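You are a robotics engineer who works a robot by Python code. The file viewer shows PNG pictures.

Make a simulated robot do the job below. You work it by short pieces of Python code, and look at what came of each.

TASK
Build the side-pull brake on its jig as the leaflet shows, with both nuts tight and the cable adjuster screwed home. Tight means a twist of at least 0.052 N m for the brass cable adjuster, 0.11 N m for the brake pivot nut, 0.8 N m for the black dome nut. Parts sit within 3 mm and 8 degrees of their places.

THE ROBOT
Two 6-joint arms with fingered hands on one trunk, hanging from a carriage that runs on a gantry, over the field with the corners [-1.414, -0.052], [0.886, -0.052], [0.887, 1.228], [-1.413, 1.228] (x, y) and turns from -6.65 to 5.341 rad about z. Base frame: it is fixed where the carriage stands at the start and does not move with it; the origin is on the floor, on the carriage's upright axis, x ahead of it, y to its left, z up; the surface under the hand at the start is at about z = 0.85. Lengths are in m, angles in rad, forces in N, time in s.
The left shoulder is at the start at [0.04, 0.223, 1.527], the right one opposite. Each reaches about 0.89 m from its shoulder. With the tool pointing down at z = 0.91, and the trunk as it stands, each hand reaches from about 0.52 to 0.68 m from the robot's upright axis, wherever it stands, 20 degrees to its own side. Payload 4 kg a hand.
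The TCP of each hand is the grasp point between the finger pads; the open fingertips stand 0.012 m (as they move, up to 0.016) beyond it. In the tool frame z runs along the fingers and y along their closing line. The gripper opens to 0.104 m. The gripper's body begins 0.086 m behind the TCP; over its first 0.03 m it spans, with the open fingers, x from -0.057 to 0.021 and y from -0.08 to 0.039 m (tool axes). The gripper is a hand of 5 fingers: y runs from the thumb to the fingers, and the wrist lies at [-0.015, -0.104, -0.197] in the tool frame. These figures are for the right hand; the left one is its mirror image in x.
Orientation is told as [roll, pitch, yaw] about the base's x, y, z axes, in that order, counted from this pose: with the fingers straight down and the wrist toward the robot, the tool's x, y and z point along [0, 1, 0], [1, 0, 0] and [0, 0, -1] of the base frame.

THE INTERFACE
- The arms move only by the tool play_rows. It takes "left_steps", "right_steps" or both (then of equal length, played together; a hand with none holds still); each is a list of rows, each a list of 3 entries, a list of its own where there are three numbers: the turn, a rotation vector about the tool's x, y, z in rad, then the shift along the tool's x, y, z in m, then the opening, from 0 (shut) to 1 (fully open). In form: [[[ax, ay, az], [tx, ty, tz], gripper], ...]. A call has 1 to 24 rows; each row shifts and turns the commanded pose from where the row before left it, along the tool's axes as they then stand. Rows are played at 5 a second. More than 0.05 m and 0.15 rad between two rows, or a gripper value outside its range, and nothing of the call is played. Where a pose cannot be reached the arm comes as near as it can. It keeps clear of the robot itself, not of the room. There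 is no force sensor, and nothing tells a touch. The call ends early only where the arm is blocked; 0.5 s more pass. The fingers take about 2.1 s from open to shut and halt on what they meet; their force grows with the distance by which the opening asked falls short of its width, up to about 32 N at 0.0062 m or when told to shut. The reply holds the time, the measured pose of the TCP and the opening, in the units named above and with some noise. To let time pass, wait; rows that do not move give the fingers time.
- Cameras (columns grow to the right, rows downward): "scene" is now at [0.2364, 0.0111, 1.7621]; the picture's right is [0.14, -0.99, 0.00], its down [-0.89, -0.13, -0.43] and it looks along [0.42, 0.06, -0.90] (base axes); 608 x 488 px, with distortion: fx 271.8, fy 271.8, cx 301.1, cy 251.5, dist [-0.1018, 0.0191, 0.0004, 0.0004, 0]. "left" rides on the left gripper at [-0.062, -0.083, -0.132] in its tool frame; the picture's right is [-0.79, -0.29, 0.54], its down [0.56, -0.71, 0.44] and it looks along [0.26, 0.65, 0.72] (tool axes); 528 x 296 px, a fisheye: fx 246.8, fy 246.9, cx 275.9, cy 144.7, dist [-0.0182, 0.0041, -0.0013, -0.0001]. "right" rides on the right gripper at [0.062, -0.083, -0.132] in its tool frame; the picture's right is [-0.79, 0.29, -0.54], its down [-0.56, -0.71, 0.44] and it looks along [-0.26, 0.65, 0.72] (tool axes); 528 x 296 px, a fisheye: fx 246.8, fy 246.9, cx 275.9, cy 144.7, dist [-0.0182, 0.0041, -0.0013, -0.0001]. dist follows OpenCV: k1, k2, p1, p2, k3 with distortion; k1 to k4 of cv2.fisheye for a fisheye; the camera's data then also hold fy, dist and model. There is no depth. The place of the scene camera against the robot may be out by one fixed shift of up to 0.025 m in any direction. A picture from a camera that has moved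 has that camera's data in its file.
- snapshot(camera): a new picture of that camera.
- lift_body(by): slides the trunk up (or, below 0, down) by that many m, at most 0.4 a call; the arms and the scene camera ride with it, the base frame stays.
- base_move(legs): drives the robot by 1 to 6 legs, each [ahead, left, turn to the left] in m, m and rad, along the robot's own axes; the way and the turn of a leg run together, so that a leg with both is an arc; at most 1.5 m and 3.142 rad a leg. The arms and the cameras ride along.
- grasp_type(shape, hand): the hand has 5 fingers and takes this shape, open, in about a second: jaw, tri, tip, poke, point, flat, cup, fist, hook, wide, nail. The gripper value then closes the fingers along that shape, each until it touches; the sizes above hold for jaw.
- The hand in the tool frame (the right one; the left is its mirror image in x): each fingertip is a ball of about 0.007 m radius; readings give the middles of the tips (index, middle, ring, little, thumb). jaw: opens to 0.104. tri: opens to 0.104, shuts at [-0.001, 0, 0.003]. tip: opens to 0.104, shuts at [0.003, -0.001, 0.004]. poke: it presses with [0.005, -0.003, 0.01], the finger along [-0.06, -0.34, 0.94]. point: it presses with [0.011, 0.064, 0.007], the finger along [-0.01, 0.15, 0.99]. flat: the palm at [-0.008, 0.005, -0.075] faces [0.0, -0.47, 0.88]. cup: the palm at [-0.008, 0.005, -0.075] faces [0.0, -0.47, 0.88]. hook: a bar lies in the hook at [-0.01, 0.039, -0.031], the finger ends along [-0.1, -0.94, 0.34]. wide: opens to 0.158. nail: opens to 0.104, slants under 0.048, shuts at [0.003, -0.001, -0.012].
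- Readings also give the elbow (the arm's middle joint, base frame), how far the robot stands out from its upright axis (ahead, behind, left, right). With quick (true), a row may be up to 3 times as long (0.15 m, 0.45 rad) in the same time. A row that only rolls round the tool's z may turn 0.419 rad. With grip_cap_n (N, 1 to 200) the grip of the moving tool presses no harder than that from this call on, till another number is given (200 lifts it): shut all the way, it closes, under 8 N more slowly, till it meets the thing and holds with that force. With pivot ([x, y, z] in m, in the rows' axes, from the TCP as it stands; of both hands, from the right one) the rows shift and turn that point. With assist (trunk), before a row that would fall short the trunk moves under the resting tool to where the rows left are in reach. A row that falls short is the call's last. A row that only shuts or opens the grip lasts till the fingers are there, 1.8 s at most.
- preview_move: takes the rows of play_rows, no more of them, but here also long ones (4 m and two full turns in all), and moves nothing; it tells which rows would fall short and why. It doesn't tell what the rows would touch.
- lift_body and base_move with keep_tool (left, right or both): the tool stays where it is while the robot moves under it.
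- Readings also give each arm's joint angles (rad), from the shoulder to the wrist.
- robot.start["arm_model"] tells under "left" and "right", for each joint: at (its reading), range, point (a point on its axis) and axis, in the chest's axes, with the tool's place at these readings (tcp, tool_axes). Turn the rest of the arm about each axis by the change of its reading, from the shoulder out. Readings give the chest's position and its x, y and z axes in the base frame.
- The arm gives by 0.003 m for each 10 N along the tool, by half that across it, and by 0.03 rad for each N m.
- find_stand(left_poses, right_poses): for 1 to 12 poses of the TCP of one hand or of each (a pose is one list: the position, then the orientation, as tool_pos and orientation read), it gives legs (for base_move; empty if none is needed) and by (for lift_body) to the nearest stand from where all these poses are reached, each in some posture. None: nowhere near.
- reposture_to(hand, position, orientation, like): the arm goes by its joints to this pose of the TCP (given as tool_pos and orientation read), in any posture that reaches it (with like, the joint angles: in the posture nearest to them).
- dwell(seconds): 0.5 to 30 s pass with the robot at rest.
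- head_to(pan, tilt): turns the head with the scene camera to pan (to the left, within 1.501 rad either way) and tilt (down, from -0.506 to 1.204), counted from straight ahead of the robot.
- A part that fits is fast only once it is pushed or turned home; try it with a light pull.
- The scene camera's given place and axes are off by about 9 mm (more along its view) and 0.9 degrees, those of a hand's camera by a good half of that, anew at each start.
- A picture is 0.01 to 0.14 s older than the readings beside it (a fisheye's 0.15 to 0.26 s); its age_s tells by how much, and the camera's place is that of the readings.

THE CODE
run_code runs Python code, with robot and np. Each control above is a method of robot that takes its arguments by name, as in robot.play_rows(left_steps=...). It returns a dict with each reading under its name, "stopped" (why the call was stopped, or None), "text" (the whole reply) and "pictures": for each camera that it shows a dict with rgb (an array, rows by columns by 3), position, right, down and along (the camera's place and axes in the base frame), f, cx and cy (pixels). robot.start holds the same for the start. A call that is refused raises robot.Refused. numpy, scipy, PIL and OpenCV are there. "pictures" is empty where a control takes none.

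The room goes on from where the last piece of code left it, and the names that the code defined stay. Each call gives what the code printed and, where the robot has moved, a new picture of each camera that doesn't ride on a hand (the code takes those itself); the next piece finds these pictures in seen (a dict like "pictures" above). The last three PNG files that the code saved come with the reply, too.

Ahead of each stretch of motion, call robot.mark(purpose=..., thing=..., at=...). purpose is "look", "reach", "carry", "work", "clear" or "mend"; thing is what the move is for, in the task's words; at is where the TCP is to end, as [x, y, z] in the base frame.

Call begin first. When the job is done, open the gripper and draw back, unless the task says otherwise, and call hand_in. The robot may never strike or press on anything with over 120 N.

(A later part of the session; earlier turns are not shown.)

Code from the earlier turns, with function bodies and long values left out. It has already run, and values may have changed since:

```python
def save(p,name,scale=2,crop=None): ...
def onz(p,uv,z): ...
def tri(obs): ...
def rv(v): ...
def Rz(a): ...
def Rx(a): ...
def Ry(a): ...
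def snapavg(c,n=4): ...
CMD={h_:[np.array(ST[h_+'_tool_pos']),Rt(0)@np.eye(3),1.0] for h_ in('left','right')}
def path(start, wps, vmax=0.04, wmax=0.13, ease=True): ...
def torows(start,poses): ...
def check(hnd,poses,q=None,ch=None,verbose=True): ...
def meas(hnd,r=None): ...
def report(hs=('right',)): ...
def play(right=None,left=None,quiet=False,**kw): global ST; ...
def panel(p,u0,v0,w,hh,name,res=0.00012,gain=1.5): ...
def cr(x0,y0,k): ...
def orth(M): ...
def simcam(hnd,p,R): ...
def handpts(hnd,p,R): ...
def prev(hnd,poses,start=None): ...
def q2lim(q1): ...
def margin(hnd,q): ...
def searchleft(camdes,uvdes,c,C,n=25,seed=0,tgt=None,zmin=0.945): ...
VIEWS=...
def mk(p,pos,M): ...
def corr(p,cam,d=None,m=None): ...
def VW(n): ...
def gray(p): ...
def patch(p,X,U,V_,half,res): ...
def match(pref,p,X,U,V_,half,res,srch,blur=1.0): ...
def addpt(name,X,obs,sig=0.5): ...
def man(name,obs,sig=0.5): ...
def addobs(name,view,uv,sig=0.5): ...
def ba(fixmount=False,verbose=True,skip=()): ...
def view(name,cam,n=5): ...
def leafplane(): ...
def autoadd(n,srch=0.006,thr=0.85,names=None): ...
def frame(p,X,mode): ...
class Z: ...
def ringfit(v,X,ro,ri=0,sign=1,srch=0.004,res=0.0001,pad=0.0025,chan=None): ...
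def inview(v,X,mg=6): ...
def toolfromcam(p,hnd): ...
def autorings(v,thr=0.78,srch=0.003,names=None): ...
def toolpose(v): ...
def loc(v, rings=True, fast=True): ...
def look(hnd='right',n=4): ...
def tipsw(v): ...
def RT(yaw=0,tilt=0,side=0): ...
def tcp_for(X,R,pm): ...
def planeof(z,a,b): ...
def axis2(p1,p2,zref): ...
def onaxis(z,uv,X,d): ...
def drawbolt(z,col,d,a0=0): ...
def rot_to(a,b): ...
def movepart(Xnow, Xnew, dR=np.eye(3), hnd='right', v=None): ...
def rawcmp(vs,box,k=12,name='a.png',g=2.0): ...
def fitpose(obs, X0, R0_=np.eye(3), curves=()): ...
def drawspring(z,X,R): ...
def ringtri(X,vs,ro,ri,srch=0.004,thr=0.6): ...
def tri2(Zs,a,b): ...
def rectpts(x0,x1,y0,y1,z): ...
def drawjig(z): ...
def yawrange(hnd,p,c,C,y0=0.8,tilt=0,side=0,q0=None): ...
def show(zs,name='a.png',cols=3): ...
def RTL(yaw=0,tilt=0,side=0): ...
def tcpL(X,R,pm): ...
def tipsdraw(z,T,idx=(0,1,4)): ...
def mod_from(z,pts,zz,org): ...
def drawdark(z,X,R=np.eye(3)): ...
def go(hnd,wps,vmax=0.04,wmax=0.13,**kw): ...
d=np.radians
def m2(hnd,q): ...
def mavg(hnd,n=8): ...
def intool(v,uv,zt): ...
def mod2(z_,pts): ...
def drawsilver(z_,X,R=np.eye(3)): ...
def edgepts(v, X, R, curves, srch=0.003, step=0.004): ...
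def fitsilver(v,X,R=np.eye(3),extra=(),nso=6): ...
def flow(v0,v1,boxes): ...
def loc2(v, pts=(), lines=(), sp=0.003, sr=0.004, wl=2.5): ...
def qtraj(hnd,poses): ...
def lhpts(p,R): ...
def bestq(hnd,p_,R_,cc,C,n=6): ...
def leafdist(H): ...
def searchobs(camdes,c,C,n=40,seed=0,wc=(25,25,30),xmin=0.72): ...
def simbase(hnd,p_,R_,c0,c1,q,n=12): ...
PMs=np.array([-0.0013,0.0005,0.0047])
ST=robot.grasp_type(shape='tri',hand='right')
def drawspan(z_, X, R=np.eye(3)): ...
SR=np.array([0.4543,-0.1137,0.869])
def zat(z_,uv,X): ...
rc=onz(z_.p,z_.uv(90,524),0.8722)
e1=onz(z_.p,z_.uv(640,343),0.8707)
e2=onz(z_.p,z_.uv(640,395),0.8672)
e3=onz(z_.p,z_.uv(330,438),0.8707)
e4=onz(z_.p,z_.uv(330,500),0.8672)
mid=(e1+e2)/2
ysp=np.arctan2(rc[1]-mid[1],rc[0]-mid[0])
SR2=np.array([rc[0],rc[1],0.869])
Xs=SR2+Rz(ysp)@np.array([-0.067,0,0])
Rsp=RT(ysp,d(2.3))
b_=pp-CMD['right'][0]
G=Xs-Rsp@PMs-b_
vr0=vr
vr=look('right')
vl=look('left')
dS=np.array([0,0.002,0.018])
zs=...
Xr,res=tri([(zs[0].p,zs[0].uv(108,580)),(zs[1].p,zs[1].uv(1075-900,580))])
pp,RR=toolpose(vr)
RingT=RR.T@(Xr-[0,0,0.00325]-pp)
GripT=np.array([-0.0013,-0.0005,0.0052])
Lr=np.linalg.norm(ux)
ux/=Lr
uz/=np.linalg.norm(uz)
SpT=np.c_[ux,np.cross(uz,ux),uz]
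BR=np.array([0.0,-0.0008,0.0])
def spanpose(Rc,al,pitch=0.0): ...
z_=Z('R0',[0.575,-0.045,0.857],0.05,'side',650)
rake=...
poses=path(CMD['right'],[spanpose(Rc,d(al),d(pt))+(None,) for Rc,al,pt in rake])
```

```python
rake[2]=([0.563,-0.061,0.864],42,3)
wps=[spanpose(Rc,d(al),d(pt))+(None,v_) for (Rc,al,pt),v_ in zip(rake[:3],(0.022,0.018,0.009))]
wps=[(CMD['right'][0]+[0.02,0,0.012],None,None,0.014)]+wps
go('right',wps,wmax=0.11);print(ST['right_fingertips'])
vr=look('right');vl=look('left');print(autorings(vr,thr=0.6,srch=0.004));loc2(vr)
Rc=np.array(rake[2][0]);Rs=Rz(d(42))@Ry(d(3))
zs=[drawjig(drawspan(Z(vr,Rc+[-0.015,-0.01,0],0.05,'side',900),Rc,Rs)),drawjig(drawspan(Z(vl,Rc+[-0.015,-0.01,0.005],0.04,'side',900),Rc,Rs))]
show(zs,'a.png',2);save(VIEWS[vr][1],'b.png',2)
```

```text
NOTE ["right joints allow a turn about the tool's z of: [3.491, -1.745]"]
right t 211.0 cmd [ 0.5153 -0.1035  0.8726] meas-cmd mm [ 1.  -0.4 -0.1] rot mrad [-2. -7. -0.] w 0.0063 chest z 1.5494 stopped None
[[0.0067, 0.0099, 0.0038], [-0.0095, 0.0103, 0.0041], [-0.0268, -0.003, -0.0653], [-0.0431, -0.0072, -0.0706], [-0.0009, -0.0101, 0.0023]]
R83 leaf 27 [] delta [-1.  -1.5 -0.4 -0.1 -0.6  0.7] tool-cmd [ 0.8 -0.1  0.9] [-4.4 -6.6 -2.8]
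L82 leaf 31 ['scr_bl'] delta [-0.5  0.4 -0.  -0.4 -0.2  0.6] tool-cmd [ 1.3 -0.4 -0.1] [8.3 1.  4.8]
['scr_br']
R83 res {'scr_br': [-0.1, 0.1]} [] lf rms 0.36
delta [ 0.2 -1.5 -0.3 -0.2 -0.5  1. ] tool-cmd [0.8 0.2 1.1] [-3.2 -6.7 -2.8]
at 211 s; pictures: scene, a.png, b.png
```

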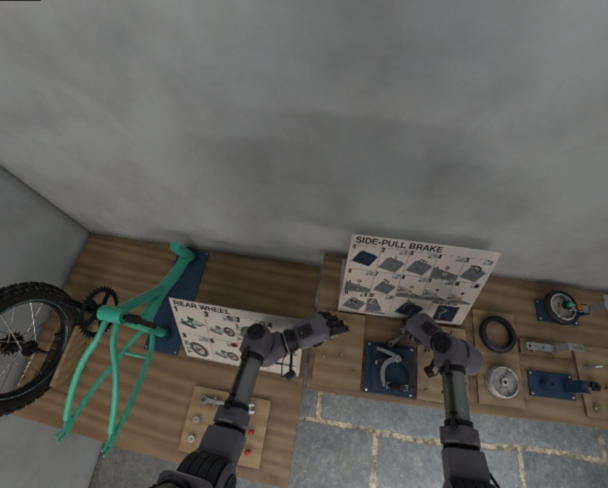

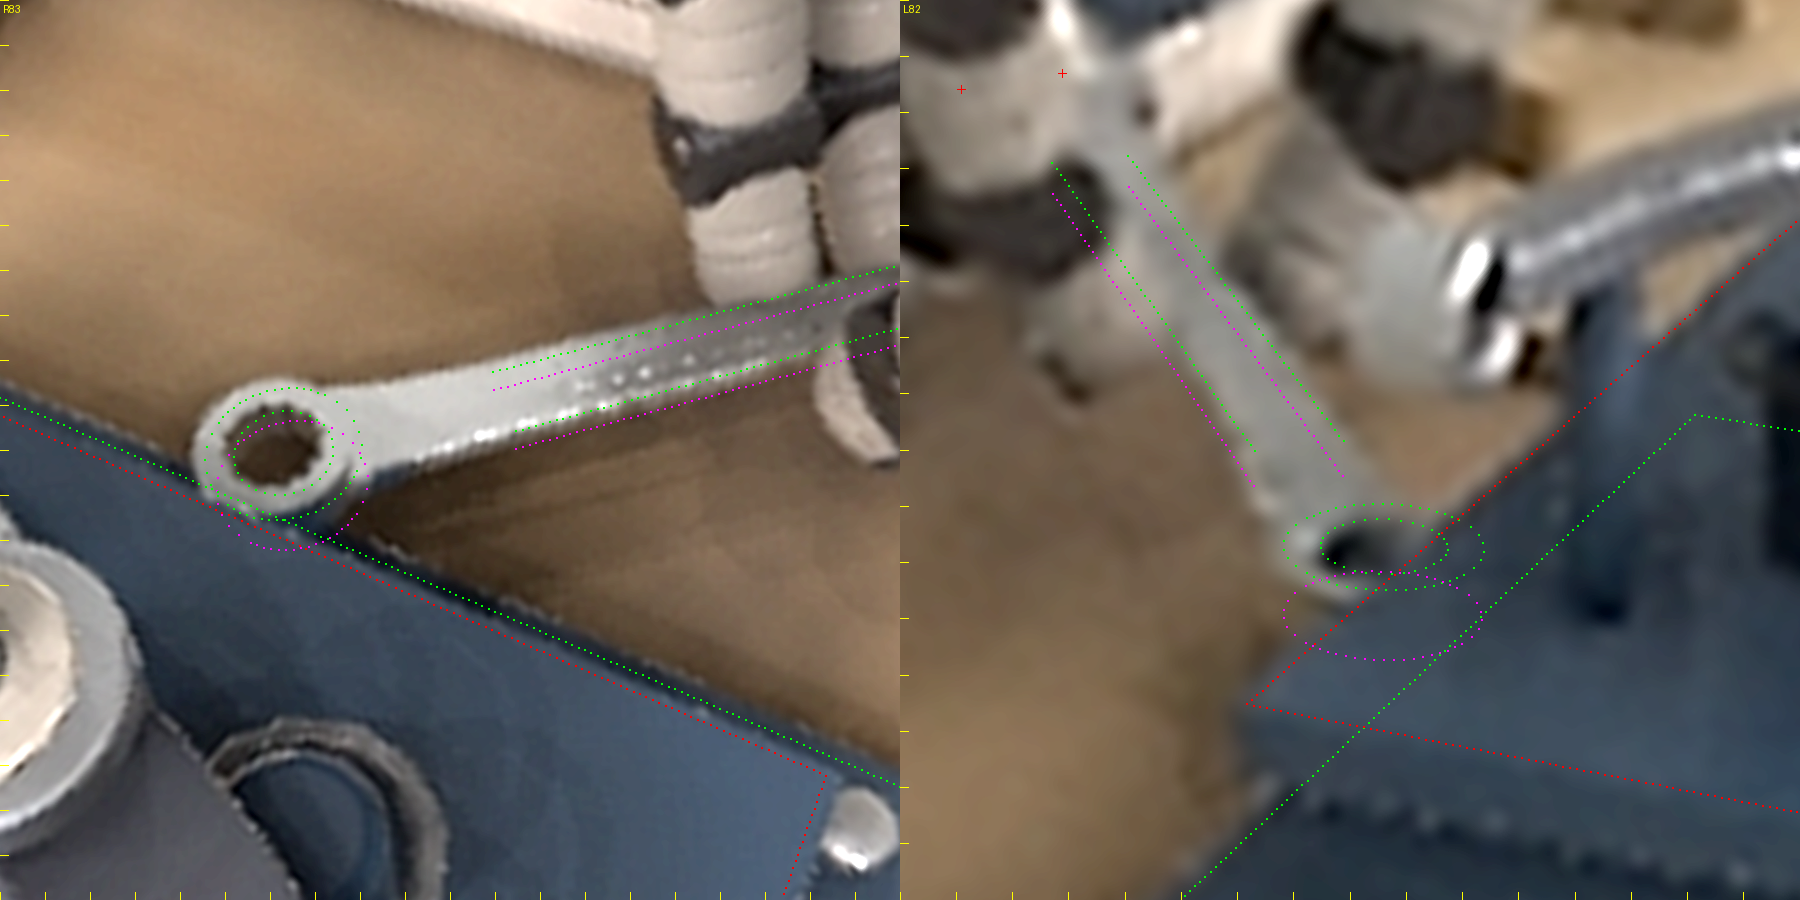

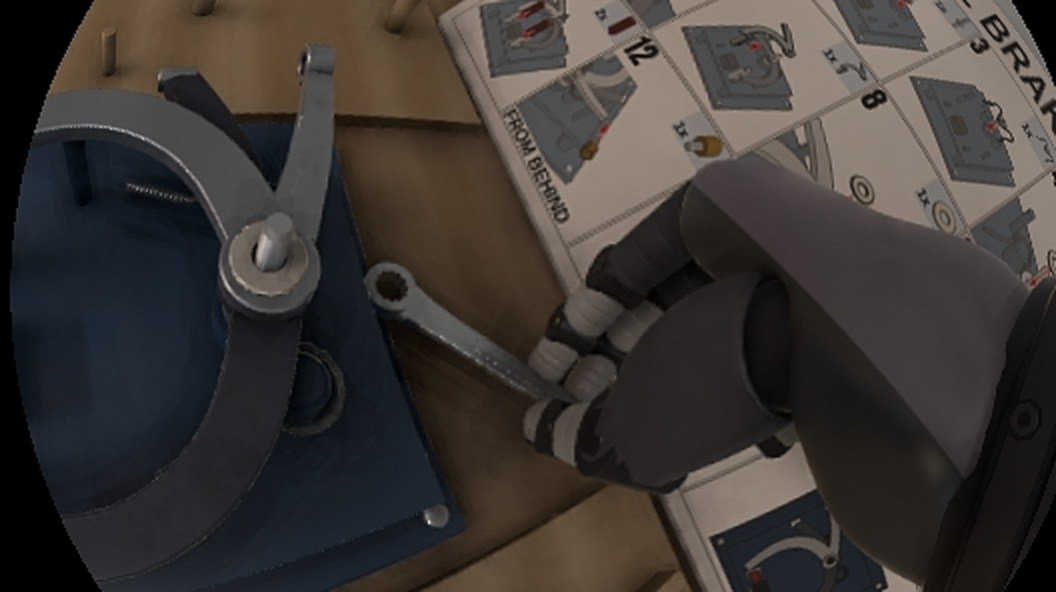

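```python
off=np.array([-0.001,0.0003,0])
rk=[([0.565,-0.0236,0.860],52,3,0.010),([0.572,-0.024,0.8562],52,3,0.005),([0.5807,-0.0266,0.8562],52,3,0.004),([0.5874,-0.0397,0.8562],52,3,0.003)]
wps=[spanpose(np.array(Rc)+off,d(al),d(pt))+(None,v_) for Rc,al,pt,v_ in rk]
robot.mark(purpose='work',thing='brake pivot nut',at=wps[-1][0].tolist())
go('right',wps,wmax=0.06);print(ST['right_fingertips'])
vr=look('right');vl=look('left');print(autorings(vr,thr=0.6,srch=0.004));loc2(vr)
Rc=np.array(rk[-1][0]);Rs=Rz(d(52))@Ry(d(3));Ne=np.array([0.5905,-0.055,0.857])
S9=snapavg('scene',6) if 'snapavg' in globals() else None
zs=[drawjig(drawspan(Z(v,Ne+[-0.01,-0.005,0],0.04,'side',650),Rc,Rs)).circ(Ne,0.0055,(0,255,255)) for v in (vr,vl)]
print(type(S9))
zs.append(Z(S9,Ne,0.06,'side',650))
show(zs,'a.png',3)
```

```text
NOTE ["right joints allow a turn about the tool's z of: [0.873, -2.094]"]
right t 214.2 cmd [ 0.5469 -0.0896  0.8648] meas-cmd mm [2.6 0.5 0.3] rot mrad [-7. -3.  3.] w 0.0063 chest z 1.5494 stopped None
[[0.0067, 0.0099, 0.0038], [-0.0095, 0.0103, 0.0041], [-0.0268, -0.003, -0.0653], [-0.0431, -0.0072, -0.0706], [-0.0009, -0.0101, 0.0023]]
R84 leaf 32 [] delta [ 0.6 -0.3 -0.2  0.  -0.1 -0.7] tool-cmd [ 1.  -0.1 -1.2] [-4.5 -3.9  1.4]
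L83 leaf 31 ['scr_bl'] delta [-0.7  0.3 -0.1 -0.4 -0.3  0.6] tool-cmd [ 1.3 -0.5 -0.1] [8.1 1.  4.6]
[]
R84 res {} [] lf rms 0.26
delta [-0.7 -1.1 -0.1 -0.  -0.1 -1.1] tool-cmd [ 1.  -0.3 -1.5] [-5.8 -4.7  1.5]
<class 'dict'>
at 214 s; pictures: scene, a.png
```

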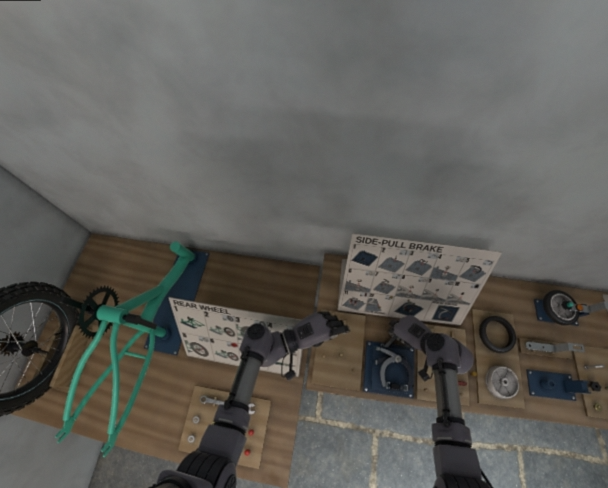

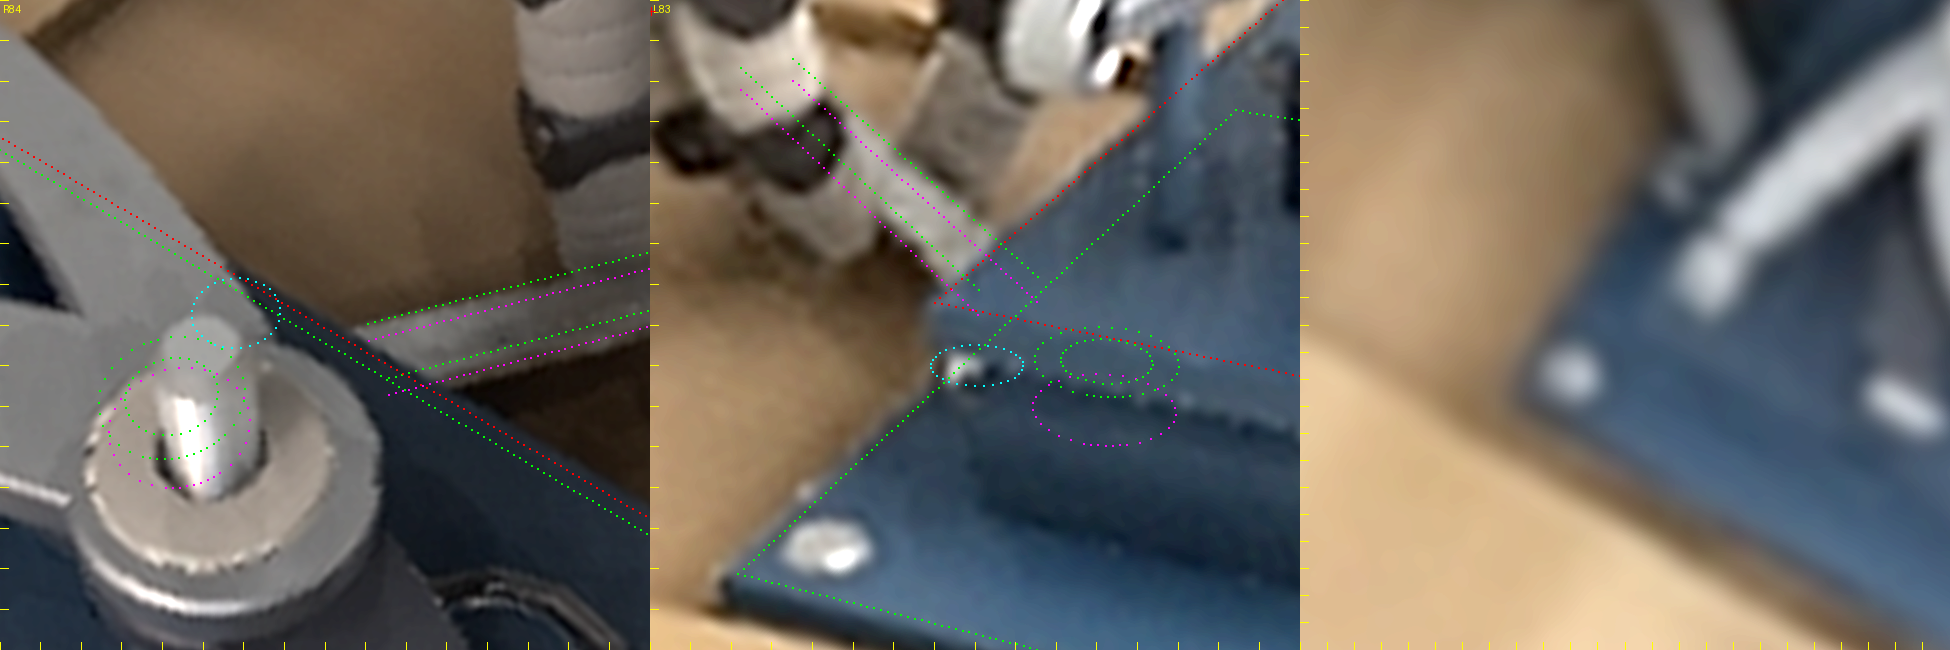

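```python
zs=[Z(vl,Ne,0.018,'side',650,gain=3).circ(Ne,0.0055,(0,255,255)).circ(Ne-[0,0,0.005],0.0055,(0,255,255)).line(rectpts(0.4858,0.6395,-0.062,0.092,0.852)).line(rectpts(0.5,0.622,-0.0465,0.0825,0.880),(255,0,0)),Z('L82',Ne,0.018,'side',650,gain=3),Z(S9,Ne+[0.01,0,0],0.03,'top',650)]
show(zs,'a.png',3)
```

```text
at 214 s; pictures: a.png
```

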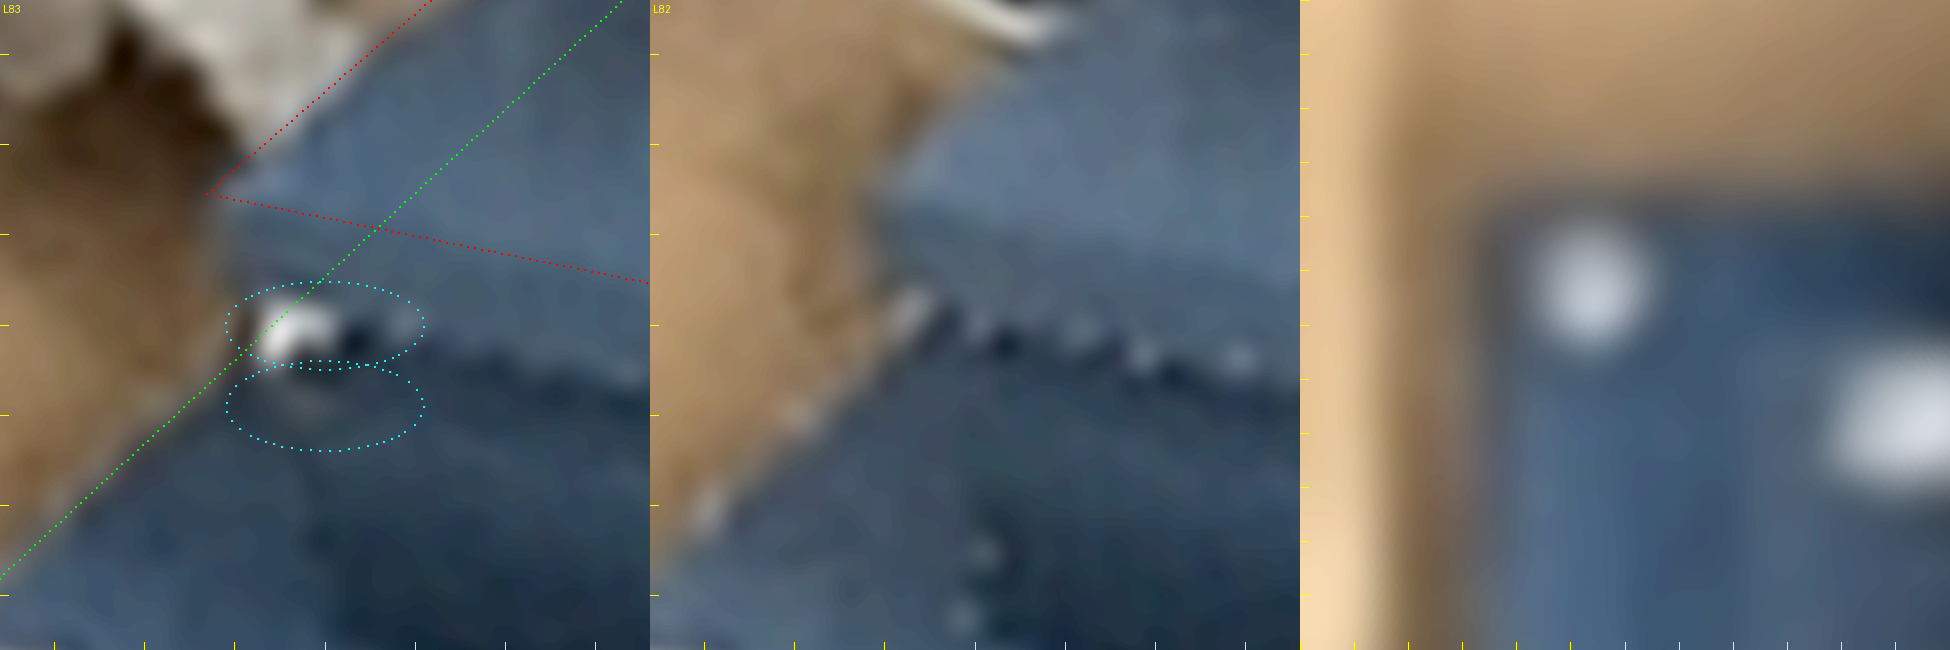

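```python
rk=[([0.588,-0.0412,0.8562],52,3,0.002)]
go('right',[spanpose(np.array(Rc)+off,d(al),d(pt))+(None,v_) for Rc,al,pt,v_ in rk])
robot.mark(purpose='carry',thing='spanner',at=[0.39,-0.1135,0.874])
rk=[([0.580,-0.038,0.858],52,3,0.005),([0.566,-0.043,0.862],48,3,0.009),([0.556,-0.062,0.865],42,3,0.012),([0.548,-0.068,0.888],36,2,0.014),([0.51,-0.092,0.900],18,0,0.022),([0.462,-0.111,0.892],2,0,0.022),([0.4543,-0.1137,0.876],0,0,0.01)]
wps=[spanpose(np.array(Rc),d(al),d(pt))+(None,v_) for Rc,al,pt,v_ in rk]
poses=path(CMD['right'],wps,wmax=0.11);print(len(poses),prev('right',poses))
go('right',wps,wmax=0.11);print(ST['right_fingertips'])
vr=look('right');vl=look('left');print(autorings(vr,thr=0.6,srch=0.004));loc2(vr)
Rc=np.array(rk[-1][0])
zs=[drawspan(Z(vr,[0.41,-0.1137,0.875],0.065,'side',650),Rc),drawspan(Z(vl,[0.42,-0.1137,0.88],0.04,'side',650),Rc),Z(vl,Ne,0.018,'side',650,gain=3).circ(Ne,0.0055,(0,255,255))]
show(zs,'a.png',3)
```

```text
NOTE ["right joints allow a turn about the tool's z of: [0.873, -2.094]"]
right t 214.8 cmd [ 0.5475 -0.0911  0.8648] meas-cmd mm [ 2.1 -2.1 -0.7] rot mrad [-7. -3.  3.] w 0.0076 chest z 1.5494 stopped None
17 every row is in reach
NOTE ["right joints allow a turn about the tool's z of: [2.443, -1.396]"]
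right t 218.5 cmd [ 0.3895 -0.1132  0.8812] meas-cmd mm [ 1.  -0.6 -0.2] rot mrad [-5. -6. -3.] w 0.007 chest z 1.5494 stopped None
[[0.0067, 0.0099, 0.0038], [-0.0101, 0.0098, 0.0047], [-0.0268, -0.003, -0.0653], [-0.0431, -0.0072, -0.0706], [-0.0016, -0.0095, 0.0021]]
R85 leaf 13 ['scr_br'] delta [-3.5 -0.4  0.9  0.2 -0.3  2.5] tool-cmd [ 2.1 -1.1  2.2] [-6.3 -5.2 -3.4]
L84 leaf 52 ['scr_bl'] delta [-0.5 -0.2 -0.5 -0.5 -0.1  0.7] tool-cmd [ 1.2 -0.3 -0.1] [8.2 0.2 4.4]
['scr_br']
R85 res {'scr_br': [0.1, 0.1]} [] lf rms 0.49
delta [-1.8 -0.3  4.4 -0.5  0.1  3.5] tool-cmd [ 1.7 -0.7  2.9] [-4.6 -5.1  0. ]
at 218 s; pictures: scene, a.png
```

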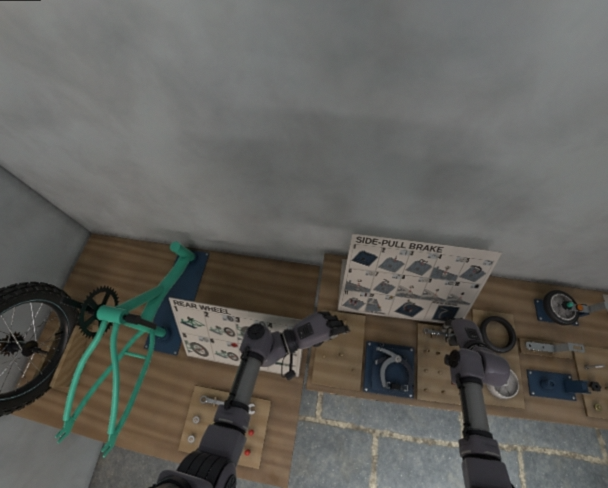

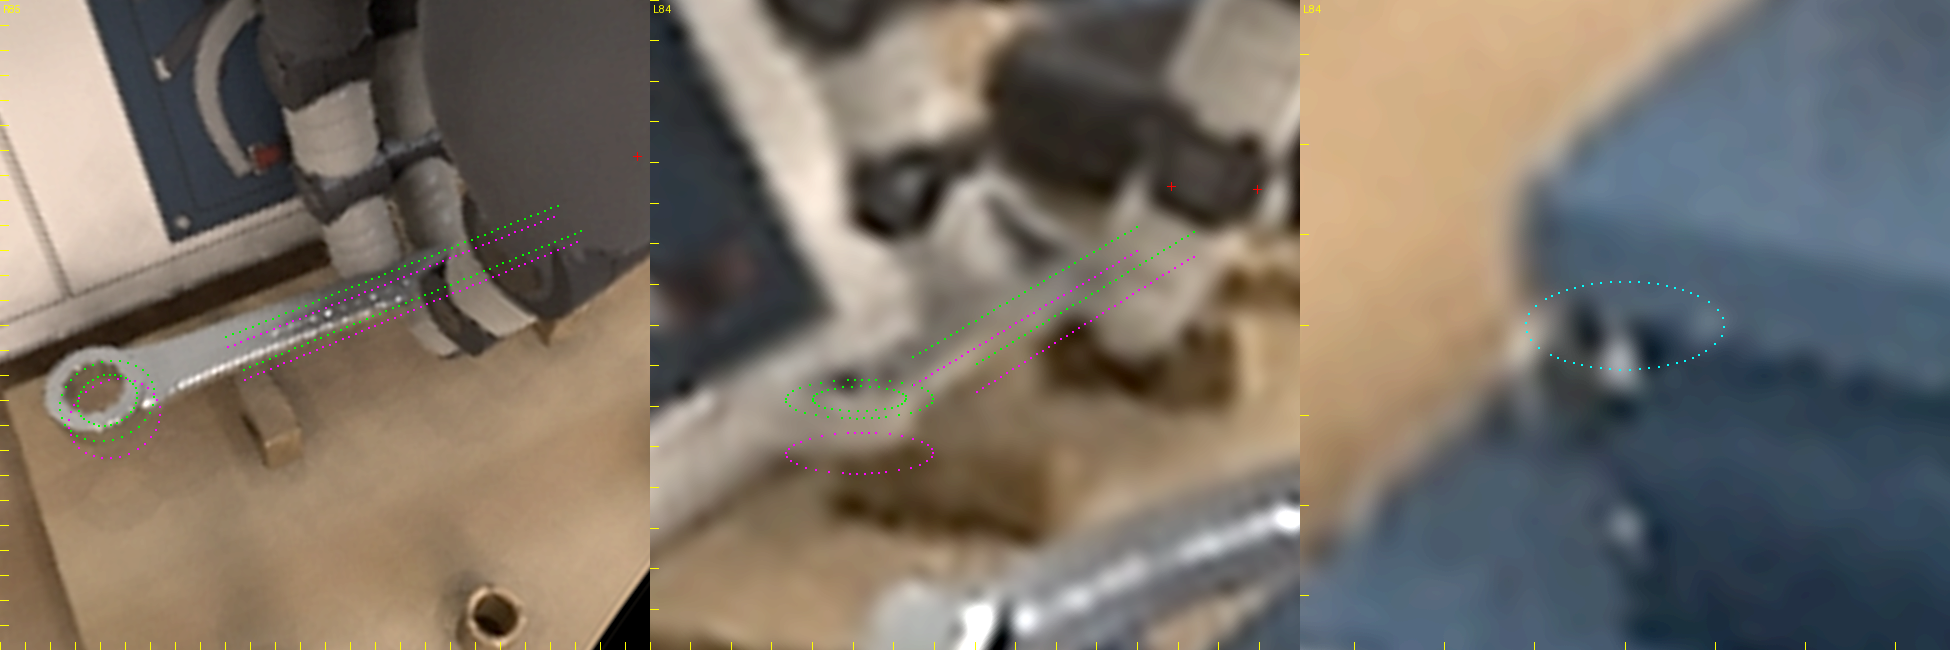

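```python
import inspect
print(vr,vl)
save(VIEWS[vr][1],'a.png',3);save(VIEWS[vl][1],'b.png',3)
p=robot.snapshot(camera='scene')['pictures']['scene'];save(p,'c.png',2)
print(ST['text'])
```

```text
R85 L84
time_s: 218.5
left_tool_pos: [0.7359, -0.0583, 0.9782]
left_orientation: [-0.203, -0.895, -2.486]
left_width: 0.0202
left_shape: nail
left_fingertips: [[-0.0072, 0.016, -0.0123], [0.0094, -0.0041, -0.0475], [0.0262, -0.0072, -0.0554], [0.0423, -0.0093, -0.0618], [0.0004, -0.0186, -0.0133]]
left_joint angles: [-0.129, -0.168, 0.0, 1.346, 1.573, -1.065, -1.836]
left_elbow: [0.9651, 0.2863, 1.2078]
right_tool_pos: [0.3905, -0.1138, 0.881]
right_orientation: [-0.001, -0.049, -1.583]
right_width: 0.007
right_shape: tri
right_fingertips: [[0.0067, 0.0099, 0.0038], [-0.0101, 0.0098, 0.0047], [-0.0268, -0.003, -0.0653], [-0.0431, -0.0072, -0.0706], [-0.0016, -0.0095, 0.0021]]
right_joint angles: [-0.08, 0.298, 0.0, 1.264, 0.424, -0.508, -0.154]
right_elbow: [0.4749, 0.2657, 1.2133]
right joints allow a turn about the tool's z of: [2.443, -1.396]
trunk travel left (down, up): [-0.722, 0.078]
robot x, y, heading: [0.8, 0.3106, -1.569]
stands out: [0.474, 0.094, 0.287, 0.471]
chest position: [0.799, 0.312, 1.5494]
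chest axes: [[0.0016, -1.0, 0.0], [1.0, 0.0016, 0.0001], [-0.0001, 0.0, 1.0]]
head pan, tilt: [0.145, 1.129]
at 218 s; pictures: a.png, b.png, c.png
```

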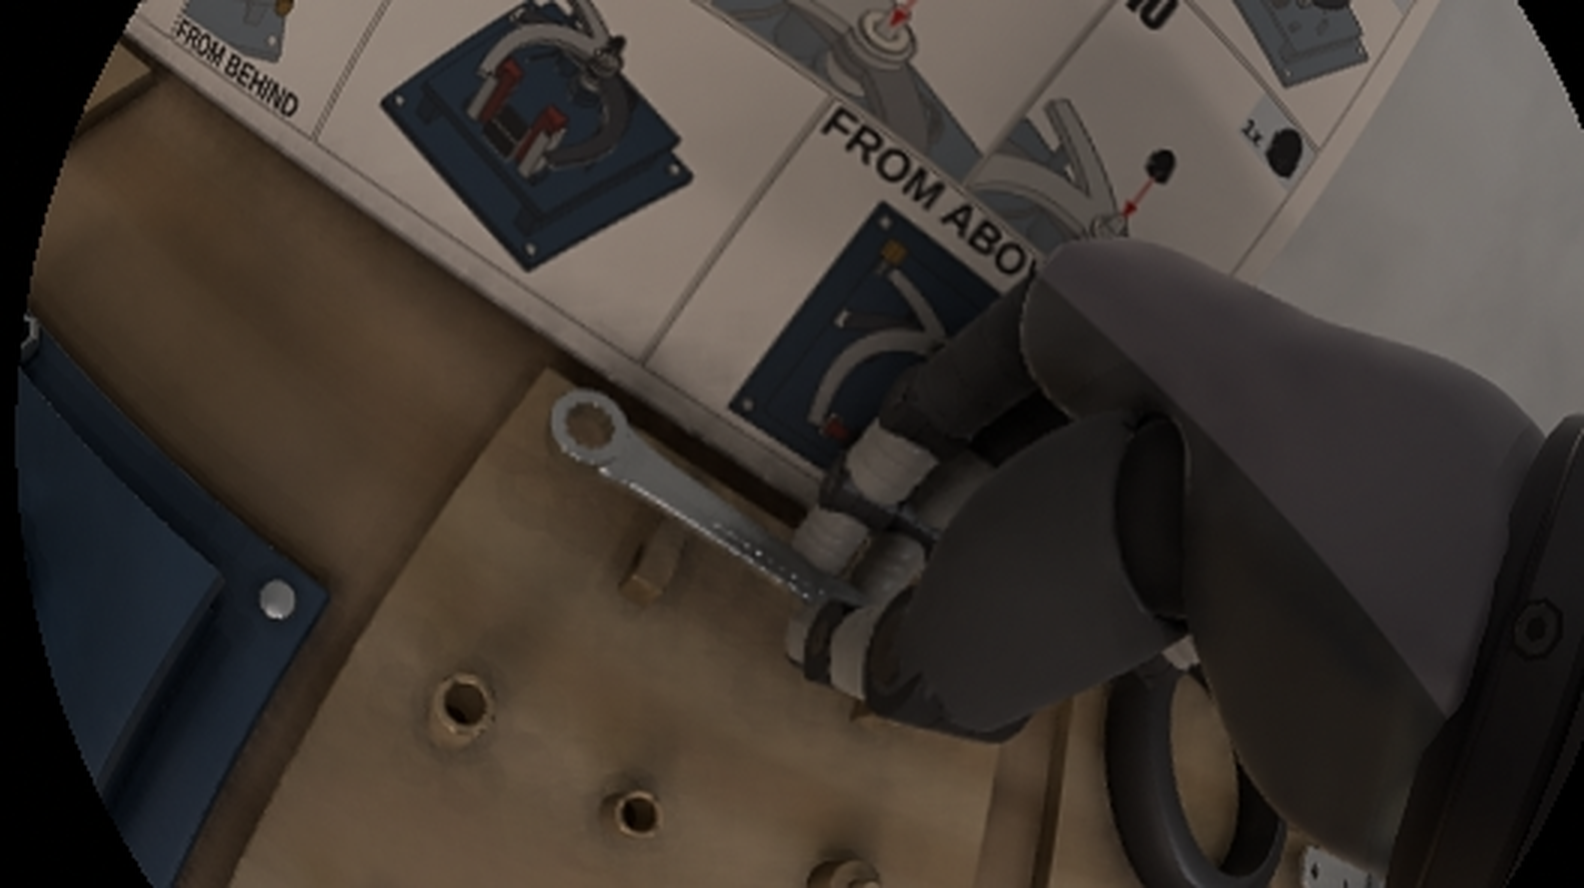

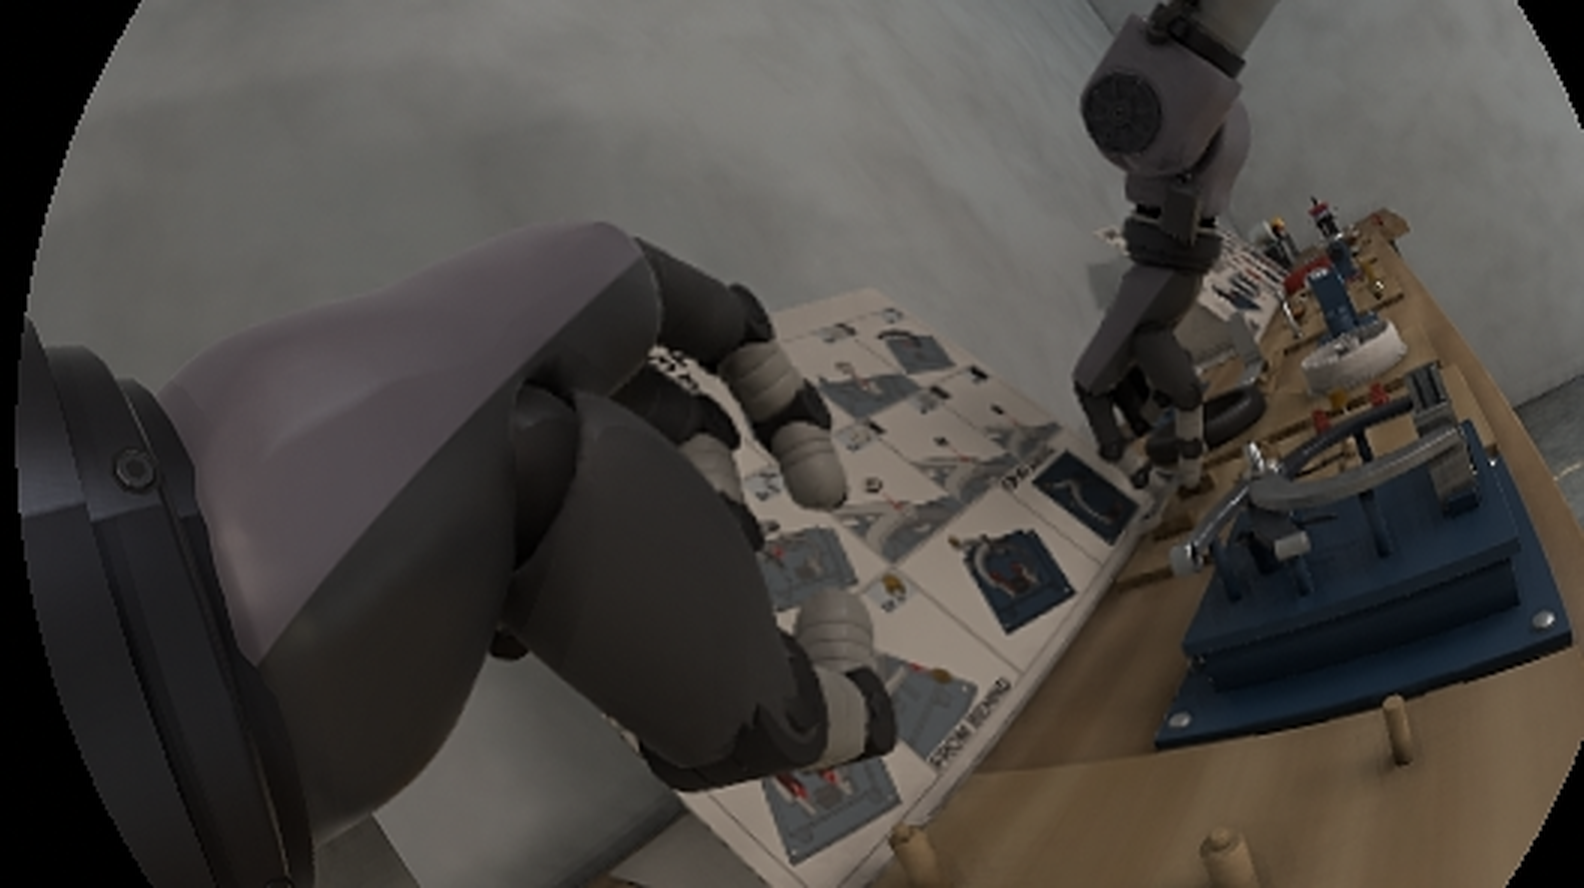

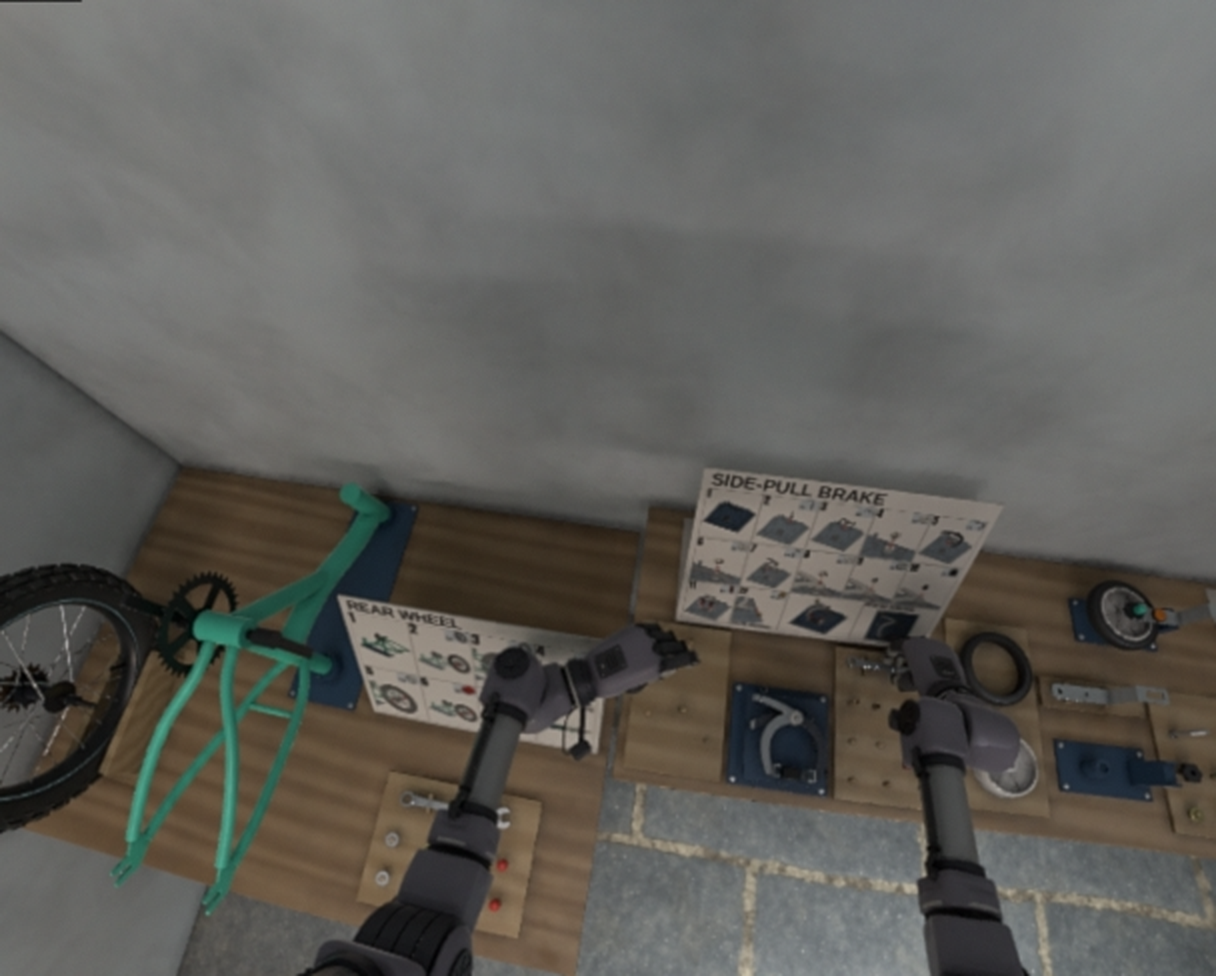

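```python
p,R,g=CMD['right']
robot.mark(purpose='carry',thing='spanner',at=[0.3895,-0.1132,0.8738])
go('right',[([p[0],p[1],0.8738],R,g,0.004)])
vr=look('right')
pp,RR=toolpose(vr);Xr=pp+RR@RingT;print('ring by hand',Xr)
z1=drawspan(Z(vr,SR+[-0.03,0,0] if len(SR)==3 else None,0.05,'side',900),np.array([SR[0],SR[1],0.869]))
show([z1])
```

```text
NOTE ["right joints allow a turn about the tool's z of: [2.269, -1.222]"]
right t 219.2 cmd [ 0.3895 -0.1132  0.8738] meas-cmd mm [ 0.7 -1.2  0.1] rot mrad [-6.  0. -3.] w 0.0071 chest z 1.5495 stopped None
R86 leaf 12 ['scr_br'] delta [ 0.2  1.8  0.4 -1.2  0.2 -0.3] tool-cmd [-0.2 -0.8  1.4] [-5.5 -2.  -3.9]
ring by hand [ 0.4541 -0.114   0.8701]
at 219 s; pictures: scene, a.png
```

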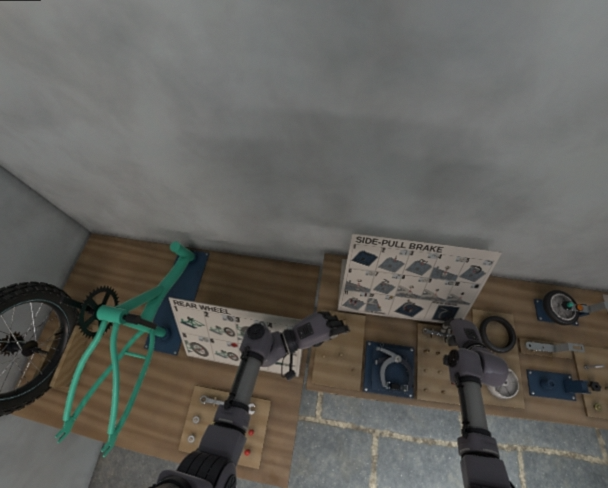

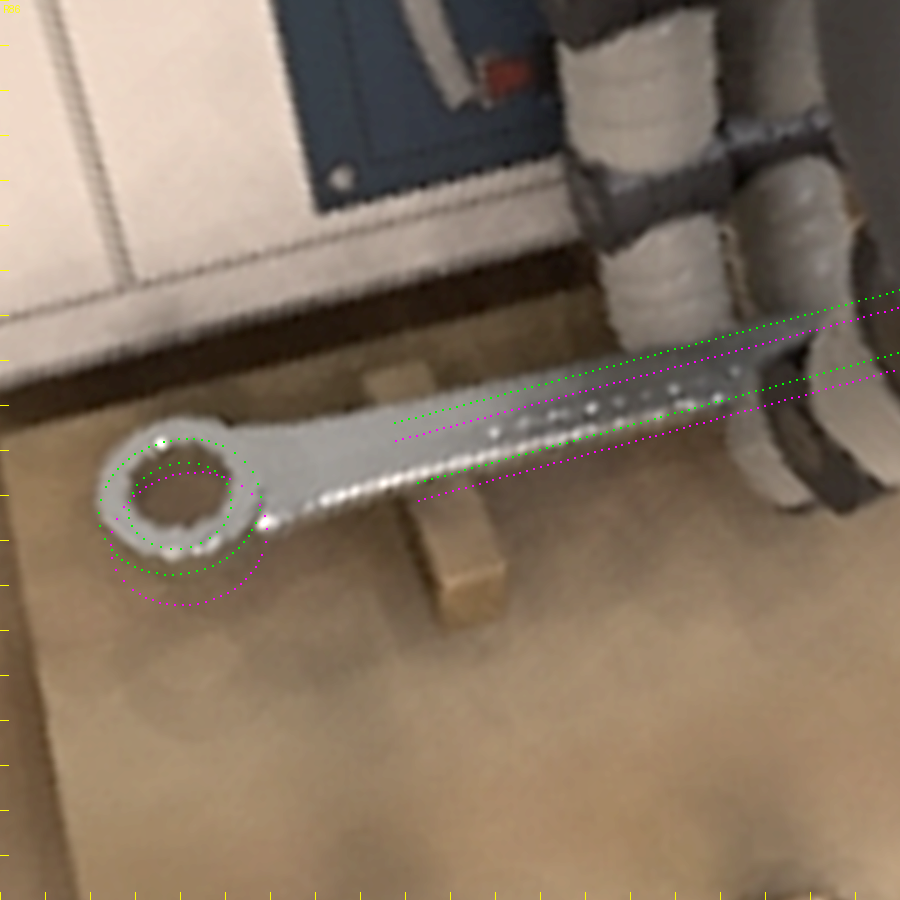

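```python
p,R,g=CMD['right']
go('right',[([p[0],p[1],0.8727],R,g,0.004)])
robot.mark(purpose='clear',thing='spanner',at=[0.3895,-0.1132,0.8727])
go('right',[(None,None,0.2)])
vr=look('right')
z1=drawspan(Z(vr,SR+[-0.03,0,0],0.05,'side',900),np.array([SR[0],SR[1],0.869]))
z2=drawspan(Z('R86',SR+[-0.03,0,0],0.05,'side',900),np.array([SR[0],SR[1],0.869]))
show([z1,z2],cols=2)
```

```text
NOTE ["right joints allow a turn about the tool's z of: [2.269, -1.222]"]
right t 219.6 cmd [ 0.3895 -0.1132  0.8727] meas-cmd mm [ 0.6 -1.3  0.9] rot mrad [-6.  0. -3.] w 0.0077 chest z 1.5495 stopped None
NOTE ["right joints allow a turn about the tool's z of: [2.269, -1.222]"]
right t 221.3 cmd [ 0.3895 -0.1132  0.8727] meas-cmd mm [0.2 0.5 0.6] rot mrad [-4. -1. -4.] w 0.0213 chest z 1.5494 stopped None
R87 leaf 12 ['scr_br'] delta [-0.3 -0.2 -0.9 -0.4 -0.6 -0.2] tool-cmd [-0.3 -1.4 -0.4] [-5.7 -3.  -3.1]
at 221 s; pictures: scene, a.png
```

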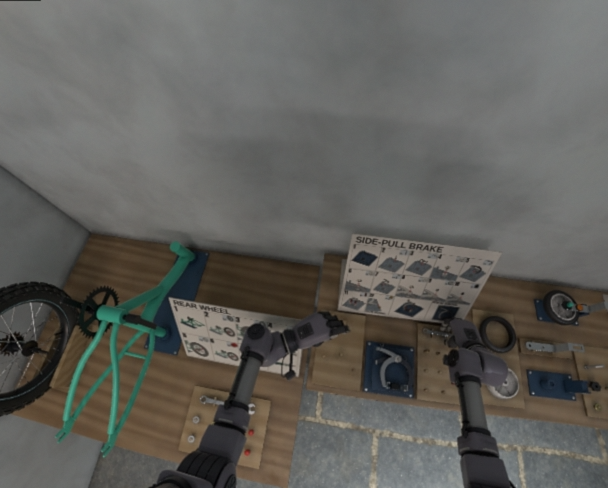

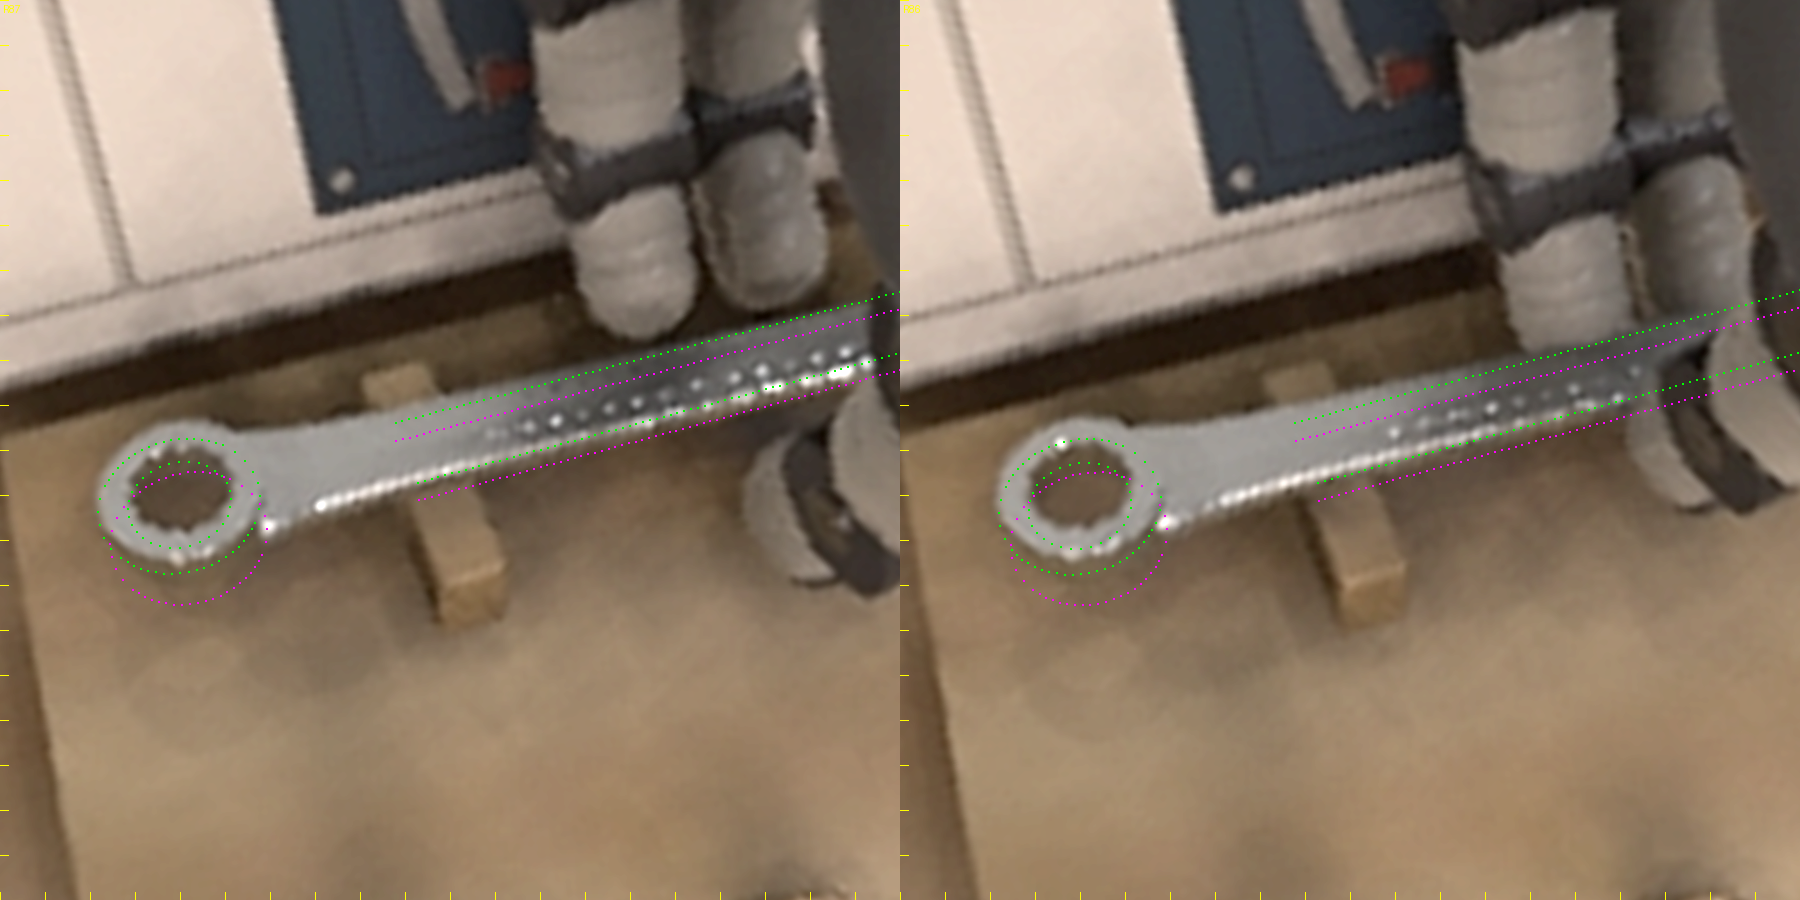

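```python
SPICK=(np.array([0.3895,-0.1145,0.8738]),CMD['right'][1].copy())
NUT=np.array([0.591,-0.056,0.857])
p,R,g=CMD['right']
Rn=Rx(d(12))@RT(d(84))
print(Rn.round(3))
pl=np.array([0.588,-0.092,0.915])
wps=[([p[0],p[1],0.905],R,0.2,0.02),([0.45,-0.105,0.935],RT(d(25)),0.2),([0.575,-0.10,0.935],Rn,0.2)]
ps=path(CMD['right'],wps);check('right',ps)
print(min(leafdist(handpts('right',a,b))[0].min() for a,b,_ in ps))
robot.mark(purpose='reach',thing='brake pivot nut',at=[0.591,-0.06,0.855])
go('right',wps)
ST=robot.grasp_type(shape='nail',hand='right');CMD['right'][2]=1.0
go('right',[(pl,Rn,0.24,0.012)])
go('right',[(None,None,0.24)])
vr=look('right');vl=look('left')
save(VIEWS[vr][1],'a.png',3)
print(ST['right_fingertips'],ST['right_width'])
```

```text
[[ 0.102  0.995 -0.002]
 [ 0.974 -0.099  0.205]
 [ 0.204 -0.023 -0.979]]
check right n 15 err 0.0000 margin 0.31 jump 0.15 q [ 0.27  0.12  1.19  0.75 -1.61 -1.46]
0.02803297457190098
NOTE ["right joints allow a turn about the tool's z of: [1.745, -0.873]"]
right t 224.9 cmd [ 0.575 -0.1    0.935] meas-cmd mm [0.8 0.7 0.7] rot mrad [-2. -1.  2.] w 0.0213 chest z 1.5494 stopped None
NOTE ["right joints allow a turn about the tool's z of: [1.571, -0.698]"]
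right t 227.1 cmd [ 0.588 -0.092  0.915] meas-cmd mm [ 1.8 -1.1  0.6] rot mrad [-2. -3.  0.] w 0.045 chest z 1.5494 stopped None
NOTE ["right joints allow a turn about the tool's z of: [1.571, -0.698]"]
right t 227.9 cmd [ 0.588 -0.092  0.915] meas-cmd mm [ 1.6 -0.9  0.7] rot mrad [-2. -3.  0.] w 0.026 chest z 1.5494 stopped None
R88 leaf 2 ['scr_bl', 'scr_fr'] delta [-1.6  1.9  0.4 -0.4 -0.9 -1.2] tool-cmd [0.3 0.5 0.1] [-2.   0.  -2.2]
L85 leaf 12 ['scr_bl'] delta [-0.6  0.6  0.  -0.4 -0.1  0.5] tool-cmd [ 1.2 -0.4 -0.1] [8.2 1.2 4.7]
[[0.0065, 0.0158, -0.0126], [-0.0101, -0.0039, -0.0482], [-0.0261, -0.0069, -0.0558], [-0.0423, -0.0088, -0.0622], [0.0004, -0.0211, -0.0136]] 0.026
at 228 s; pictures: scene, a.png
```

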